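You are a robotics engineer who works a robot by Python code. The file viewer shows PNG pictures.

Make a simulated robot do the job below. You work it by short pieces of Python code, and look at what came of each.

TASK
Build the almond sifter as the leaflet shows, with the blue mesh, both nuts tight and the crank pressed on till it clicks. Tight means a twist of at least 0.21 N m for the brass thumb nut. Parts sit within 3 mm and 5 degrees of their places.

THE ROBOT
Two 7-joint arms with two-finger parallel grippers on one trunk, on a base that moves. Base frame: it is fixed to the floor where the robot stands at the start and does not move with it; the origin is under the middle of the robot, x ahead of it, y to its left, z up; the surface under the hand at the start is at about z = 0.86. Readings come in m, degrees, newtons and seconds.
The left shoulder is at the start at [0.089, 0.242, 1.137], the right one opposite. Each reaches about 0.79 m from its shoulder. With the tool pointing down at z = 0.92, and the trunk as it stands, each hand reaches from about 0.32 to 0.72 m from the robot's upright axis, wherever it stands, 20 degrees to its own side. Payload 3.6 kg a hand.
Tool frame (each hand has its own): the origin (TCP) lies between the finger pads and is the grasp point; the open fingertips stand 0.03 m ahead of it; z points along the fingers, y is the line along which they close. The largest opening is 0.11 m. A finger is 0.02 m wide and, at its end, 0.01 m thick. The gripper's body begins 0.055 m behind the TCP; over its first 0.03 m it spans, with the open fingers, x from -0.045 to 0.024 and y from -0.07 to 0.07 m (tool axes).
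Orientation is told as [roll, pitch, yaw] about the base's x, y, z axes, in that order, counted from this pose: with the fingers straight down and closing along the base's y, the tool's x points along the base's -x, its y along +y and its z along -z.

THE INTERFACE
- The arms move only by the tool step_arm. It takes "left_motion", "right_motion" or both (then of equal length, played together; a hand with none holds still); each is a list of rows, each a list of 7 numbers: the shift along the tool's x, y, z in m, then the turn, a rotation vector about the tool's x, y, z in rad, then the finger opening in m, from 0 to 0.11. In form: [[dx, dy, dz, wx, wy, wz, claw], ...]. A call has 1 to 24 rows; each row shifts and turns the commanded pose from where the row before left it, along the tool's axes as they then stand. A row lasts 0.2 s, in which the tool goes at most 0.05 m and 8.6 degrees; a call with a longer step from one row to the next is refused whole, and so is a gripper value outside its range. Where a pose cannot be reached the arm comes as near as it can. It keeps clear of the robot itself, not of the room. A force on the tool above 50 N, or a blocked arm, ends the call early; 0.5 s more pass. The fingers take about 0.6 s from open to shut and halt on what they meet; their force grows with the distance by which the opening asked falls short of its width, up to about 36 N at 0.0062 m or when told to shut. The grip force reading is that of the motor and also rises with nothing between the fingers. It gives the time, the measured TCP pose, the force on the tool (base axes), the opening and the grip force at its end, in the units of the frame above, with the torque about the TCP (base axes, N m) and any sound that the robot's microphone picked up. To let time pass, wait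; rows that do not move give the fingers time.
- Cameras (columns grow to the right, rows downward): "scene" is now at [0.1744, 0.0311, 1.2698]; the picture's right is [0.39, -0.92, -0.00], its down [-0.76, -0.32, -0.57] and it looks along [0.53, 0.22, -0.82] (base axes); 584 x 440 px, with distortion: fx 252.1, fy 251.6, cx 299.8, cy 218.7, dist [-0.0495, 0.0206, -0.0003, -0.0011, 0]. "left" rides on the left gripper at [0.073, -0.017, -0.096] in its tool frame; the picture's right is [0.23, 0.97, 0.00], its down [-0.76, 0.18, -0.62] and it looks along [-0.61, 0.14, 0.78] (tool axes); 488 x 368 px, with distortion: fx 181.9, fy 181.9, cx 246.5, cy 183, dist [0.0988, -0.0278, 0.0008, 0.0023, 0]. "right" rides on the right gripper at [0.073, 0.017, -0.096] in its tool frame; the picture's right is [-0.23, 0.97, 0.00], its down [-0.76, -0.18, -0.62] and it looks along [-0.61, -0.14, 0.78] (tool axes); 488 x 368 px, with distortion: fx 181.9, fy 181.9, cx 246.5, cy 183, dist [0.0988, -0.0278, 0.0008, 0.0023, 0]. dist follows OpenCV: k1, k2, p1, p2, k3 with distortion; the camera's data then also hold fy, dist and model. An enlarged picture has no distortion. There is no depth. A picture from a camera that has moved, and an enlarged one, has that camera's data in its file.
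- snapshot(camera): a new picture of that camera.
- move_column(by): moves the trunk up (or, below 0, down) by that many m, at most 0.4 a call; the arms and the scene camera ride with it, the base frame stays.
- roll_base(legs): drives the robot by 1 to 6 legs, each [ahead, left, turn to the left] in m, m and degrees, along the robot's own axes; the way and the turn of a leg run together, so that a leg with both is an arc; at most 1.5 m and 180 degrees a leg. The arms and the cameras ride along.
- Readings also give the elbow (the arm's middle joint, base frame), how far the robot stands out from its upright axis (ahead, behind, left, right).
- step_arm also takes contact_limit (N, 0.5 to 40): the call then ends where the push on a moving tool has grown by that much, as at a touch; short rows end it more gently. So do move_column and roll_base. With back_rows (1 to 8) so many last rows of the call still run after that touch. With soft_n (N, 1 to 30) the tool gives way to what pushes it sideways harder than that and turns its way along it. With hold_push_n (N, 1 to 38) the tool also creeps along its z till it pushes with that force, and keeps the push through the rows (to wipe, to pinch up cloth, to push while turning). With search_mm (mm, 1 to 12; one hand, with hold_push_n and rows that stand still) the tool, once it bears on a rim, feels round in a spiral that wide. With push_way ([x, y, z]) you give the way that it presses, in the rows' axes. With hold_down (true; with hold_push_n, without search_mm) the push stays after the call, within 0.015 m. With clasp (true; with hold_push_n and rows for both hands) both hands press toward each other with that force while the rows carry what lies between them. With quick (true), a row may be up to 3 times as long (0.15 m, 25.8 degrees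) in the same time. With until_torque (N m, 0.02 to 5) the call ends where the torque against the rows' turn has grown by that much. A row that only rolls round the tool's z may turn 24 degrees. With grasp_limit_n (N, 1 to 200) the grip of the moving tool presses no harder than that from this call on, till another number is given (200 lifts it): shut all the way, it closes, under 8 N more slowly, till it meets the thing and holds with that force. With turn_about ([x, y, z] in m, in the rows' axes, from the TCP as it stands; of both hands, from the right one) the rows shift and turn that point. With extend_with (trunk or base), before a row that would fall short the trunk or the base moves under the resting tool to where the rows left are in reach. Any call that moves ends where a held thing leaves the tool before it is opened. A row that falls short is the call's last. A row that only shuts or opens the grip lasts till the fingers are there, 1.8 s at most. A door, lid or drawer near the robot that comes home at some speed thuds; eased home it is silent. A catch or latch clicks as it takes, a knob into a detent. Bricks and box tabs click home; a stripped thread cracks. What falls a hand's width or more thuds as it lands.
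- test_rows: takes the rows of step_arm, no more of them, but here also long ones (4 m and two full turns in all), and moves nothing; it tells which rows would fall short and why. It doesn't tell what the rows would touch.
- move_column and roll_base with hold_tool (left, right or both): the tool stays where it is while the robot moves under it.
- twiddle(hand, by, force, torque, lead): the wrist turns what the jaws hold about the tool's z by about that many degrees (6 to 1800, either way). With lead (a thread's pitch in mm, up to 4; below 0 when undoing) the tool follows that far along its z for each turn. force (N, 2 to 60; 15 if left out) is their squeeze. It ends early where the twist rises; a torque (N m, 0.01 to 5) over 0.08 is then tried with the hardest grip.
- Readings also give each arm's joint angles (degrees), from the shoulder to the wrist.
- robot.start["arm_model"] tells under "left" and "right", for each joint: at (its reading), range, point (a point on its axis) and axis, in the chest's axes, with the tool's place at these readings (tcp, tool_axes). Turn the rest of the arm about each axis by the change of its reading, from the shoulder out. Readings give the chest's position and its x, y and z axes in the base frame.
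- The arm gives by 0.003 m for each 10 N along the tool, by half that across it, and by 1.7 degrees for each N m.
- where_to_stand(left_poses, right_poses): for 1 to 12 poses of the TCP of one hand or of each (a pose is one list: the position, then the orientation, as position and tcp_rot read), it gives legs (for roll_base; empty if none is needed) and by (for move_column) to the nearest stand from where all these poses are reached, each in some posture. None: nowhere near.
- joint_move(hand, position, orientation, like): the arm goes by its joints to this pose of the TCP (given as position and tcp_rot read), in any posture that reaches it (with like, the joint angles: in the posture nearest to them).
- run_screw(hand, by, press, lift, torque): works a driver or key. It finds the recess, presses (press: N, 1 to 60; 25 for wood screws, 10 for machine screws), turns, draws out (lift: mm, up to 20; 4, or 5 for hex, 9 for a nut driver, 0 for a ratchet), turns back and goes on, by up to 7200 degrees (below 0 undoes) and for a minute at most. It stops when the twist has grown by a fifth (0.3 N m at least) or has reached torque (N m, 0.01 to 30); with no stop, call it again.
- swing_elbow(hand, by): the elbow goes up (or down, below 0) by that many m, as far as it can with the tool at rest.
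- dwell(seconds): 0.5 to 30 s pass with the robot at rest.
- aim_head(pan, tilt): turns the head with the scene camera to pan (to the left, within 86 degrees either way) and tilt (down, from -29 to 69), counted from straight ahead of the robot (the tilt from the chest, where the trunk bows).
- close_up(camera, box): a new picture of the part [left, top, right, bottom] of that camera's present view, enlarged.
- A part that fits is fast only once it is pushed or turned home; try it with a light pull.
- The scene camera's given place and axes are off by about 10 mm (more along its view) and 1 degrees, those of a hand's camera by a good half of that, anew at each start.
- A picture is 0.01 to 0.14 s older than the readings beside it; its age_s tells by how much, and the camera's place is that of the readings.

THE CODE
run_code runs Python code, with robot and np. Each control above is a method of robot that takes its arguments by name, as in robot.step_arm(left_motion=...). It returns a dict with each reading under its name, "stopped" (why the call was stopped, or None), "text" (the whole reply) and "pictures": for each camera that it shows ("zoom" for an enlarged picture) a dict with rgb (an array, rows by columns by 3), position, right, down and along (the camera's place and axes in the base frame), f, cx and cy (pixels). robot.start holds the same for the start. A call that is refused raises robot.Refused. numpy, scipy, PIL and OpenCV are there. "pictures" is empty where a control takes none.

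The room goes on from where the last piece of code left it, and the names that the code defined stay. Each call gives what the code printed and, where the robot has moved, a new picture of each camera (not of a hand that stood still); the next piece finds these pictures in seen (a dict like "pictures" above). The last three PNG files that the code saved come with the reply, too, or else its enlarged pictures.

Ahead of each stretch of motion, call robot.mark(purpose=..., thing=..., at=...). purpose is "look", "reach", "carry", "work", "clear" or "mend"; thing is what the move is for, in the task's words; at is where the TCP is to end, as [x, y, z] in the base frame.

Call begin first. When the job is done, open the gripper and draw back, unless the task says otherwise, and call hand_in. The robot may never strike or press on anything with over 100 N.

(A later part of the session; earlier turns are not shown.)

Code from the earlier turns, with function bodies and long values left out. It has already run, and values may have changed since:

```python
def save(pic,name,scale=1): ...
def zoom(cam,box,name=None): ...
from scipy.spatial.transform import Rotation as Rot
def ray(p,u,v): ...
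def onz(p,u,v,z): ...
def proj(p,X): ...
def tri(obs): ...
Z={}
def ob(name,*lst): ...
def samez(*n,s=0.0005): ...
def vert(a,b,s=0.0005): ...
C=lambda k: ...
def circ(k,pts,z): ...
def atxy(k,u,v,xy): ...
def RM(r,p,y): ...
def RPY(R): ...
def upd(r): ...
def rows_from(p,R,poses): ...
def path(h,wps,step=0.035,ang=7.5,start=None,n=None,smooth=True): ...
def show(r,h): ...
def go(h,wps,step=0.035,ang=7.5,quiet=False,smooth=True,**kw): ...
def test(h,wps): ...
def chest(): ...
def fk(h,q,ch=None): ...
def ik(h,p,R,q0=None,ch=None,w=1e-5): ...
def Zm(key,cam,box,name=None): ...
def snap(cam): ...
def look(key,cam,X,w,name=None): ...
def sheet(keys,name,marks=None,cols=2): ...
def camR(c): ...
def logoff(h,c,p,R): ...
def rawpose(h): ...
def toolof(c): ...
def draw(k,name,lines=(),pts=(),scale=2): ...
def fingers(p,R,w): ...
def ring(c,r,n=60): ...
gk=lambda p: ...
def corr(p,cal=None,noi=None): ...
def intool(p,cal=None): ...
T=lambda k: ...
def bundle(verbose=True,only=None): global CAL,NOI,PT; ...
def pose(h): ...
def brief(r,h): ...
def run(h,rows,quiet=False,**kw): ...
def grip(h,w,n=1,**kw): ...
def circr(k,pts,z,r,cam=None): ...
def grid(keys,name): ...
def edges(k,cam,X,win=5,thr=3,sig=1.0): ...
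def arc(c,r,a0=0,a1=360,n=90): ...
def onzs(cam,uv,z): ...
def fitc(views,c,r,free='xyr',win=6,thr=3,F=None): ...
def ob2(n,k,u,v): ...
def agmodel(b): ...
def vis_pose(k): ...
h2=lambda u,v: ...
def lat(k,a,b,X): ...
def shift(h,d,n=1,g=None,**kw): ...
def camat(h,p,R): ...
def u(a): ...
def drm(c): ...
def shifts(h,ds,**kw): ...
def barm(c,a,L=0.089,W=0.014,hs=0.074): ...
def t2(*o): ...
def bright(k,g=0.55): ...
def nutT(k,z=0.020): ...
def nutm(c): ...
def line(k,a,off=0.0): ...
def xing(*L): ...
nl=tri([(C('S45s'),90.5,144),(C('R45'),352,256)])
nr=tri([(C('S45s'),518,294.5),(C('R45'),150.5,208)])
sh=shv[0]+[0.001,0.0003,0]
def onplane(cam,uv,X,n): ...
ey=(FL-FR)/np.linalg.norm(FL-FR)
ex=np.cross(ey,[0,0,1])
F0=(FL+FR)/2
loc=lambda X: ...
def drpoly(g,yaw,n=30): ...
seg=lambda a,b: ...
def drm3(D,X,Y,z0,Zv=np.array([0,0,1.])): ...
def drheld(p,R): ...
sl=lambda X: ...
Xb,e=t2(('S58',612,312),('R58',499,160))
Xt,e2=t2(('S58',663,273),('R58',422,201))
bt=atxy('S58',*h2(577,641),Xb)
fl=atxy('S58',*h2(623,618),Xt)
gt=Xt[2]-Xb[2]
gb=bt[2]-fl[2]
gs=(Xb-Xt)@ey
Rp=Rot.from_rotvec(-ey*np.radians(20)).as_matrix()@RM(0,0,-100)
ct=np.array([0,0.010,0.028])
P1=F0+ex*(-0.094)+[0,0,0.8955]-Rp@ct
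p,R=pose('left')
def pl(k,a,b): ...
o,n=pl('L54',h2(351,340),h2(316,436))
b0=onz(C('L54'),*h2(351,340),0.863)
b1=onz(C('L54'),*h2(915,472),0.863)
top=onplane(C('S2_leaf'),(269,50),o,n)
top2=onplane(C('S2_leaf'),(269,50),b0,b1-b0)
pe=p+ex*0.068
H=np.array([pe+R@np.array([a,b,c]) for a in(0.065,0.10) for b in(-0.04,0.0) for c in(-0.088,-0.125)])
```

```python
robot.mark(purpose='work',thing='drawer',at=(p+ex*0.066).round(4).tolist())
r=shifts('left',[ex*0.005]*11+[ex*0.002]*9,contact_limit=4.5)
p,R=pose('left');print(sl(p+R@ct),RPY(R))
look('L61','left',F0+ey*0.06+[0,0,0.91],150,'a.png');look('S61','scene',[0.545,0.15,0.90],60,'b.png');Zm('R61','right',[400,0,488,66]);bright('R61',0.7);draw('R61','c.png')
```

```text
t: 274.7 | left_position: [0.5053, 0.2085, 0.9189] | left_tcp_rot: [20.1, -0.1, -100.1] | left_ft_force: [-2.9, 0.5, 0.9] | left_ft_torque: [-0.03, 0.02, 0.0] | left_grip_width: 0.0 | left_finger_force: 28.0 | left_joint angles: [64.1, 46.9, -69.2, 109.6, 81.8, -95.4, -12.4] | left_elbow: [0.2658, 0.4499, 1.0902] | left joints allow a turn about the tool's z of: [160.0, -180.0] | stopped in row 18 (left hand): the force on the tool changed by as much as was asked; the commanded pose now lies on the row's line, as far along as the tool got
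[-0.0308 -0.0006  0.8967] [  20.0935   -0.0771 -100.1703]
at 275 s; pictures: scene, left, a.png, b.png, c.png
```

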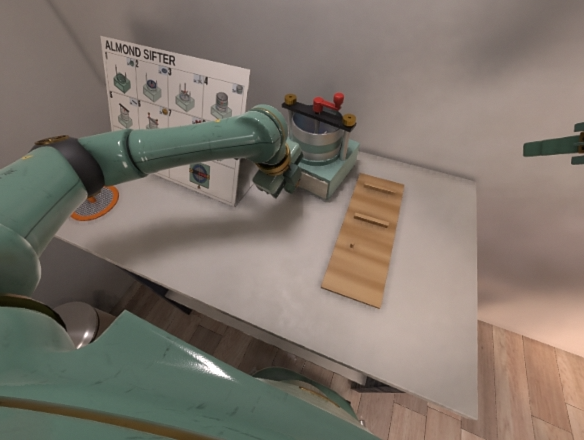

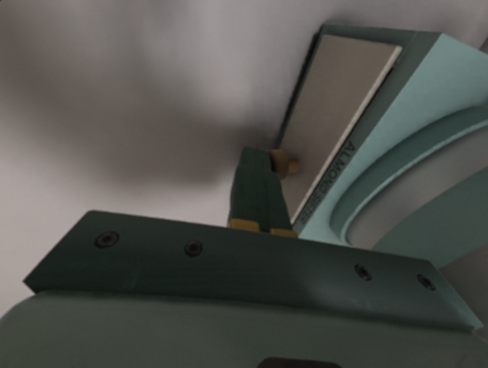

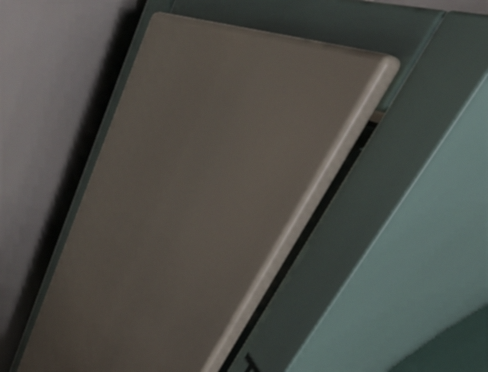

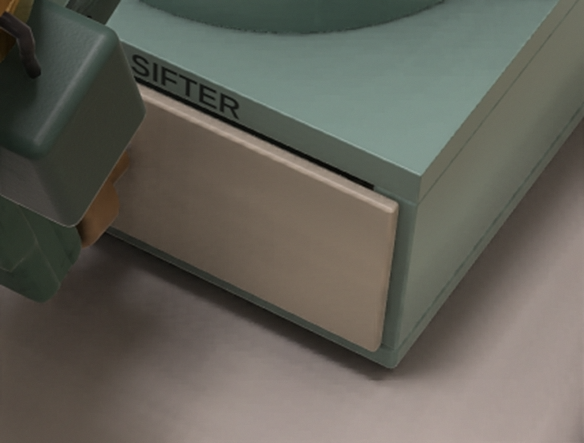

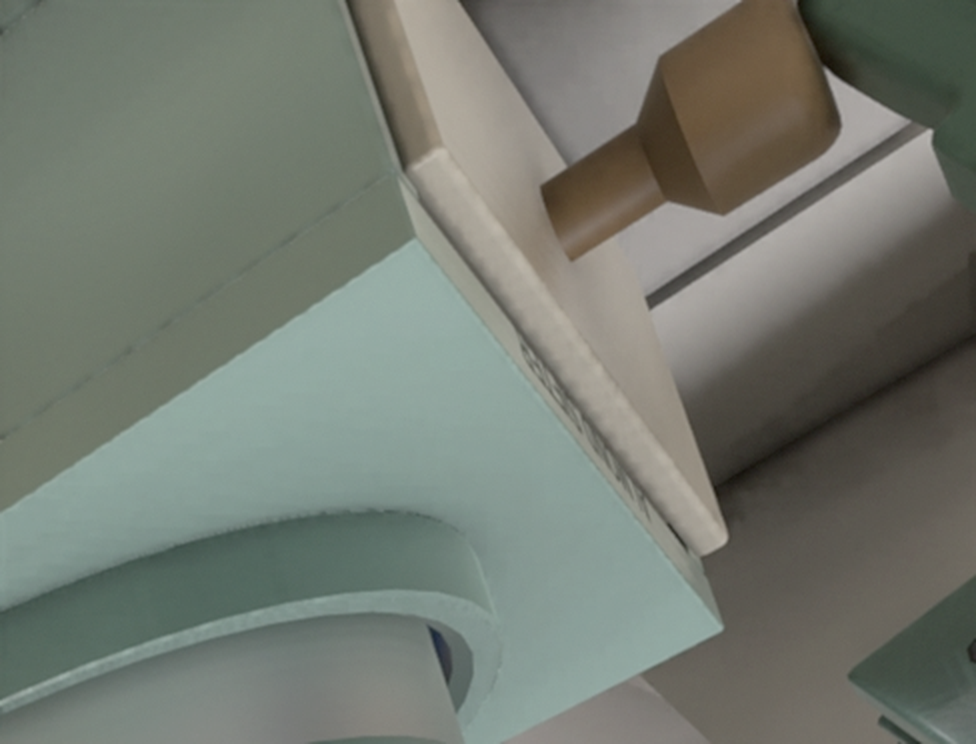

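```python
robot.mark(purpose='clear',thing='drawer',at=[0.39,0.26,1.08])
p,R=pose('left')
r=go('left',[(p-ex*0.045+[0,0,0.008],None,0.002),([0.39,0.26,1.08],RM(0,0,-85),0.10)],step=0.03)
look('S62','scene',[0.61,0.19,0.97],170,'a.png');look('R62','right',[0.62,0.187,0.98],190,'b.png');look('S62t','scene',[0.634,0.18,1.04],90,'c.png')
print(fitc([('S62t',130,270)],[0.6338,0.1872,1.0175],0.057,'xyz',win=5))
```

```text
t: 276.9 | left_position: [0.3886, 0.2601, 1.0794] | left_tcp_rot: [0.5, 0.0, -84.9] | left_ft_force: [-0.9, -0.5, 0.4] | left_ft_torque: [0.01, -0.01, 0.0] | left_grip_width: 0.1004 | left_finger_force: 0.0 | left_joint angles: [95.1, 61.3, -75.6, 125.3, 140.4, -125.6, 23.6] | left_elbow: [0.2348, 0.5046, 1.2115] | left joints allow a turn about the tool's z of: [220.0, -180.0]
(array([0.6291, 0.1832, 1.0218, 0.057 ]), [66], 0.44)
at 277 s; pictures: scene, left, a.png, b.png, c.png
```

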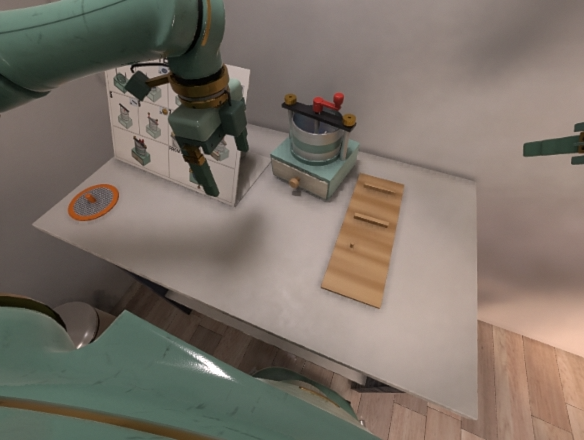

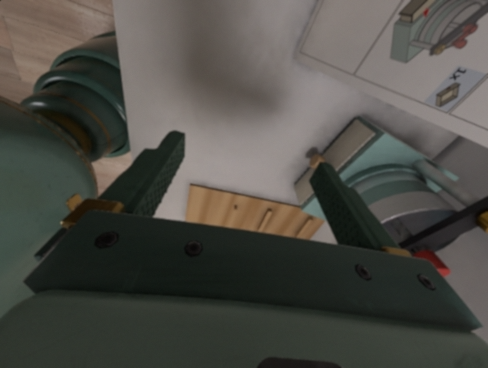

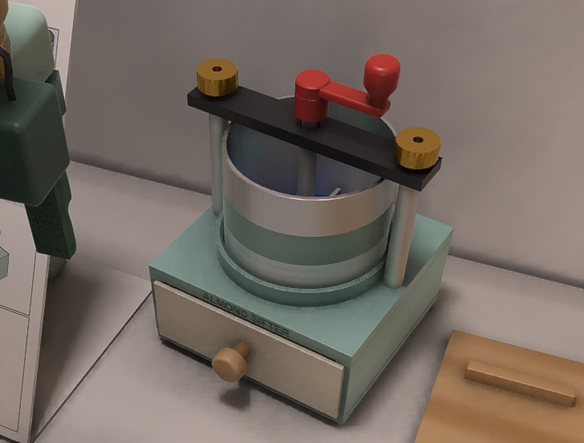

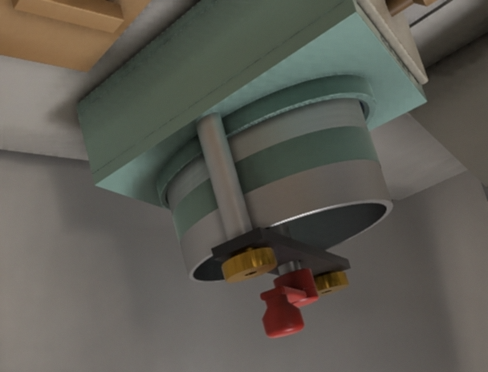

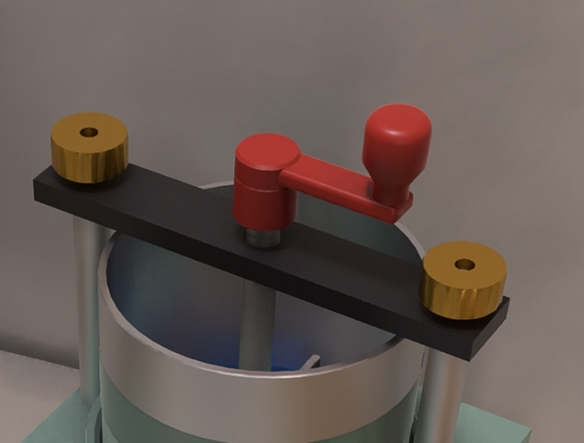

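```python
look('R63','right',sh+[0,0,0.0],60);bright('R63',0.7);grid(['R51','R63'],'a.png')
Zm('R63d','right',[400,0,488,66]);bright('R63d',0.7);grid(['R61','R63d'],'b.png')
x=fitc([('S62t',130,270),('R62',170,330)],[0.633,0.187,1.0185],0.057,'xyz',win=4);print(x,'posts centre',(nl[0]+nr[0])/2)
hb=onz(C('S62t'),268,150,1.064);kb=onz(C('S62t'),399,117,1.0865);print(hb,kb,np.degrees(np.arctan2(*(kb-hb)[1::-1])))
e1=onz(C('S62t'),282,187,1.055);e2=onz(C('S62t'),393,224,1.055);print(np.degrees(np.arctan2(*(e2-e1)[1::-1])))
```

```text
(array([0.6308, 0.1836, 1.021 , 0.057 ]), [73, 66], 0.45) posts centre [0.6322 0.1864 1.0492]
[0.6332 0.1885 1.064 ] [0.6288 0.1446 1.0865] -95.6205098162656
-98.88891434086682
at 277 s; pictures: a.png, b.png
```

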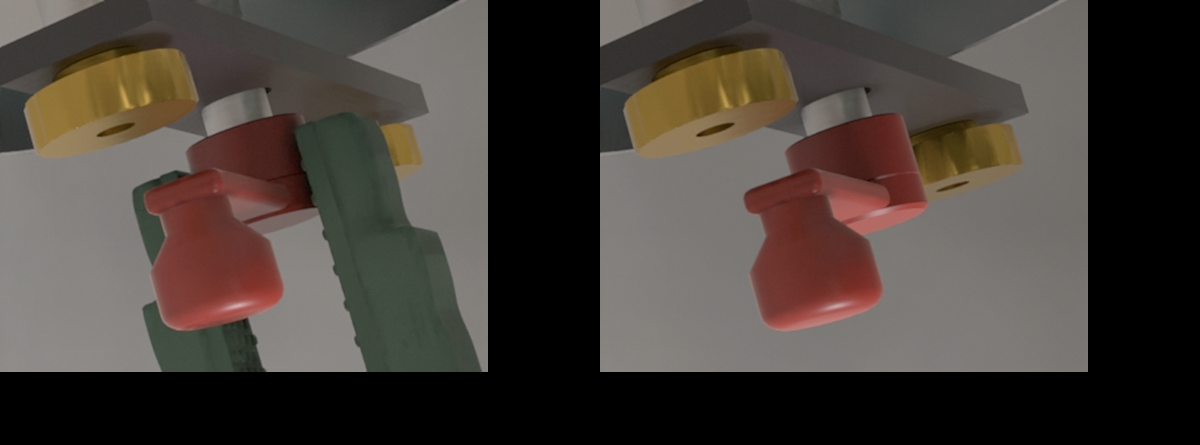

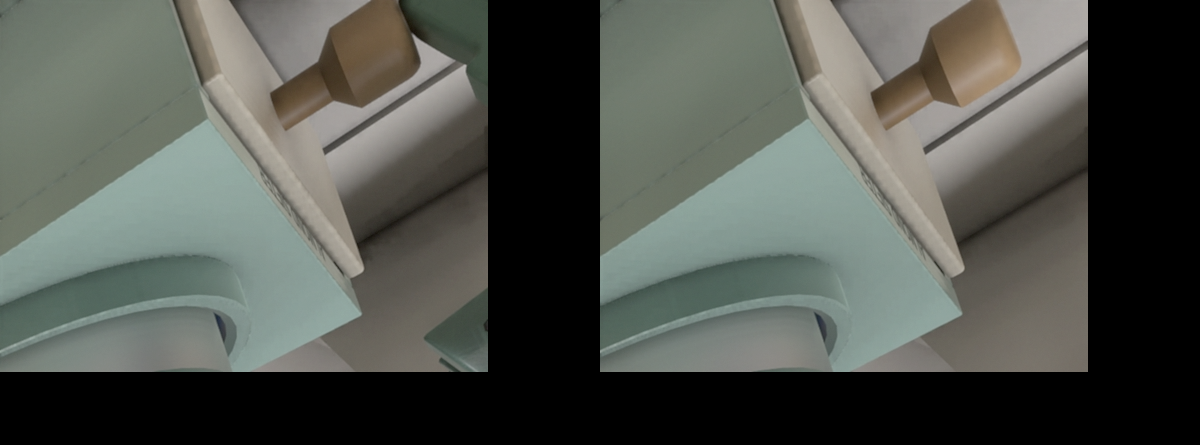

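```python
c=(nl[0]+nr[0])/2
look('S64','scene',[0.633,0.187,0.99],90);look('R64','right',[0.633,0.187,0.99],125);bright('R64',0.7)
for k,n in (('S64','a'),('R64','b')): draw(k,n+'.png',[ring([c[0],c[1],1.019],0.0597),ring([c[0],c[1],0.949],0.0597),ring([c[0],c[1],0.949],0.065)])
```

```text
at 277 s; pictures: a.png, b.png
```

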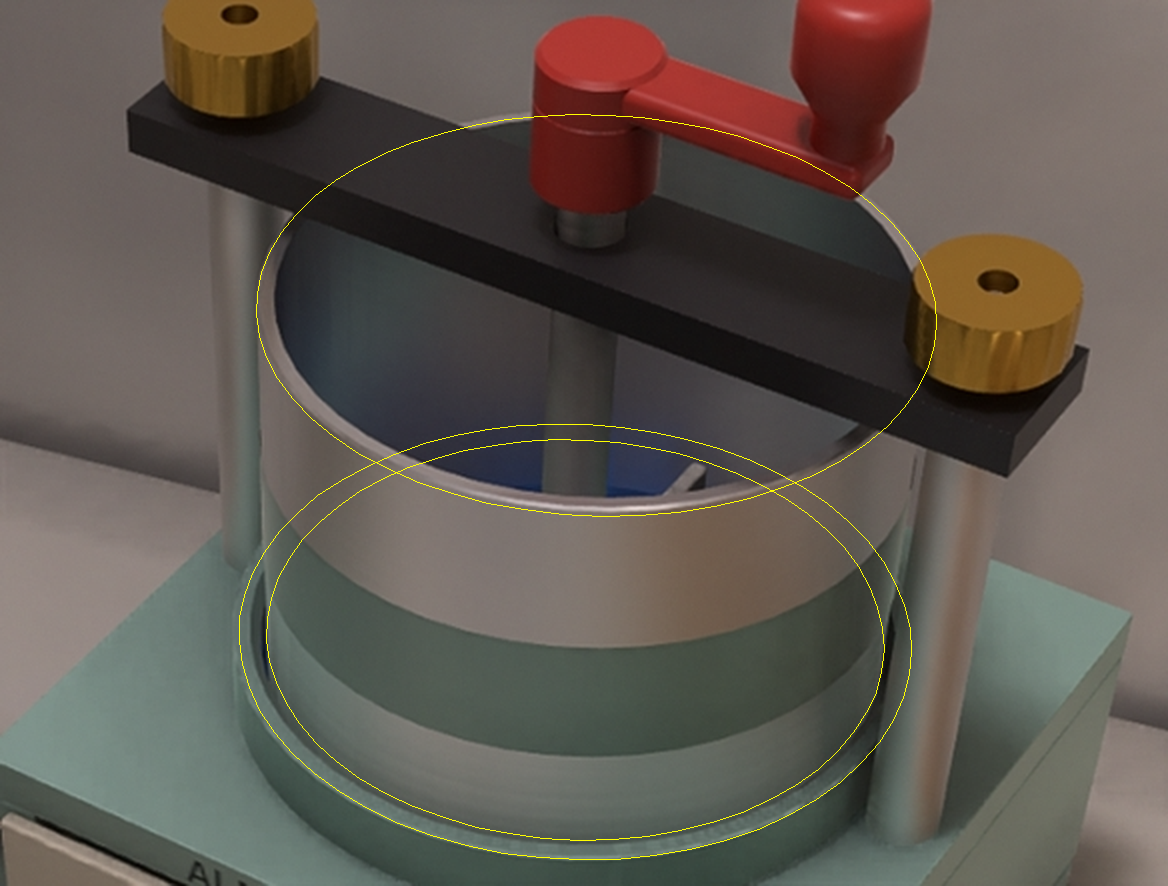

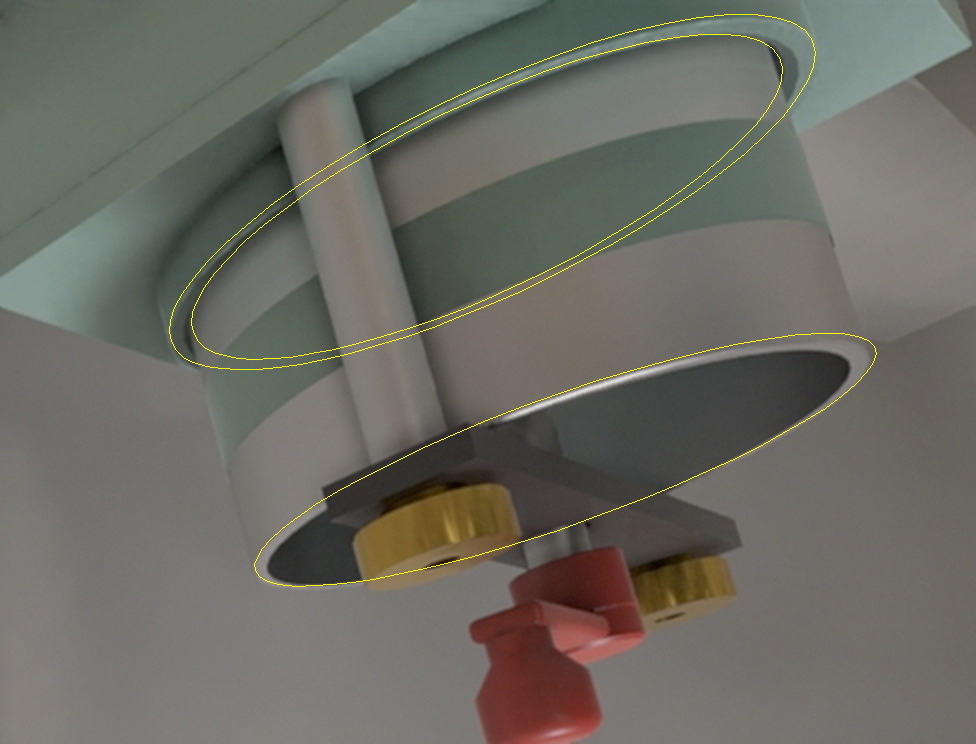

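Request:
hand_in()

```text
Handed in.
```

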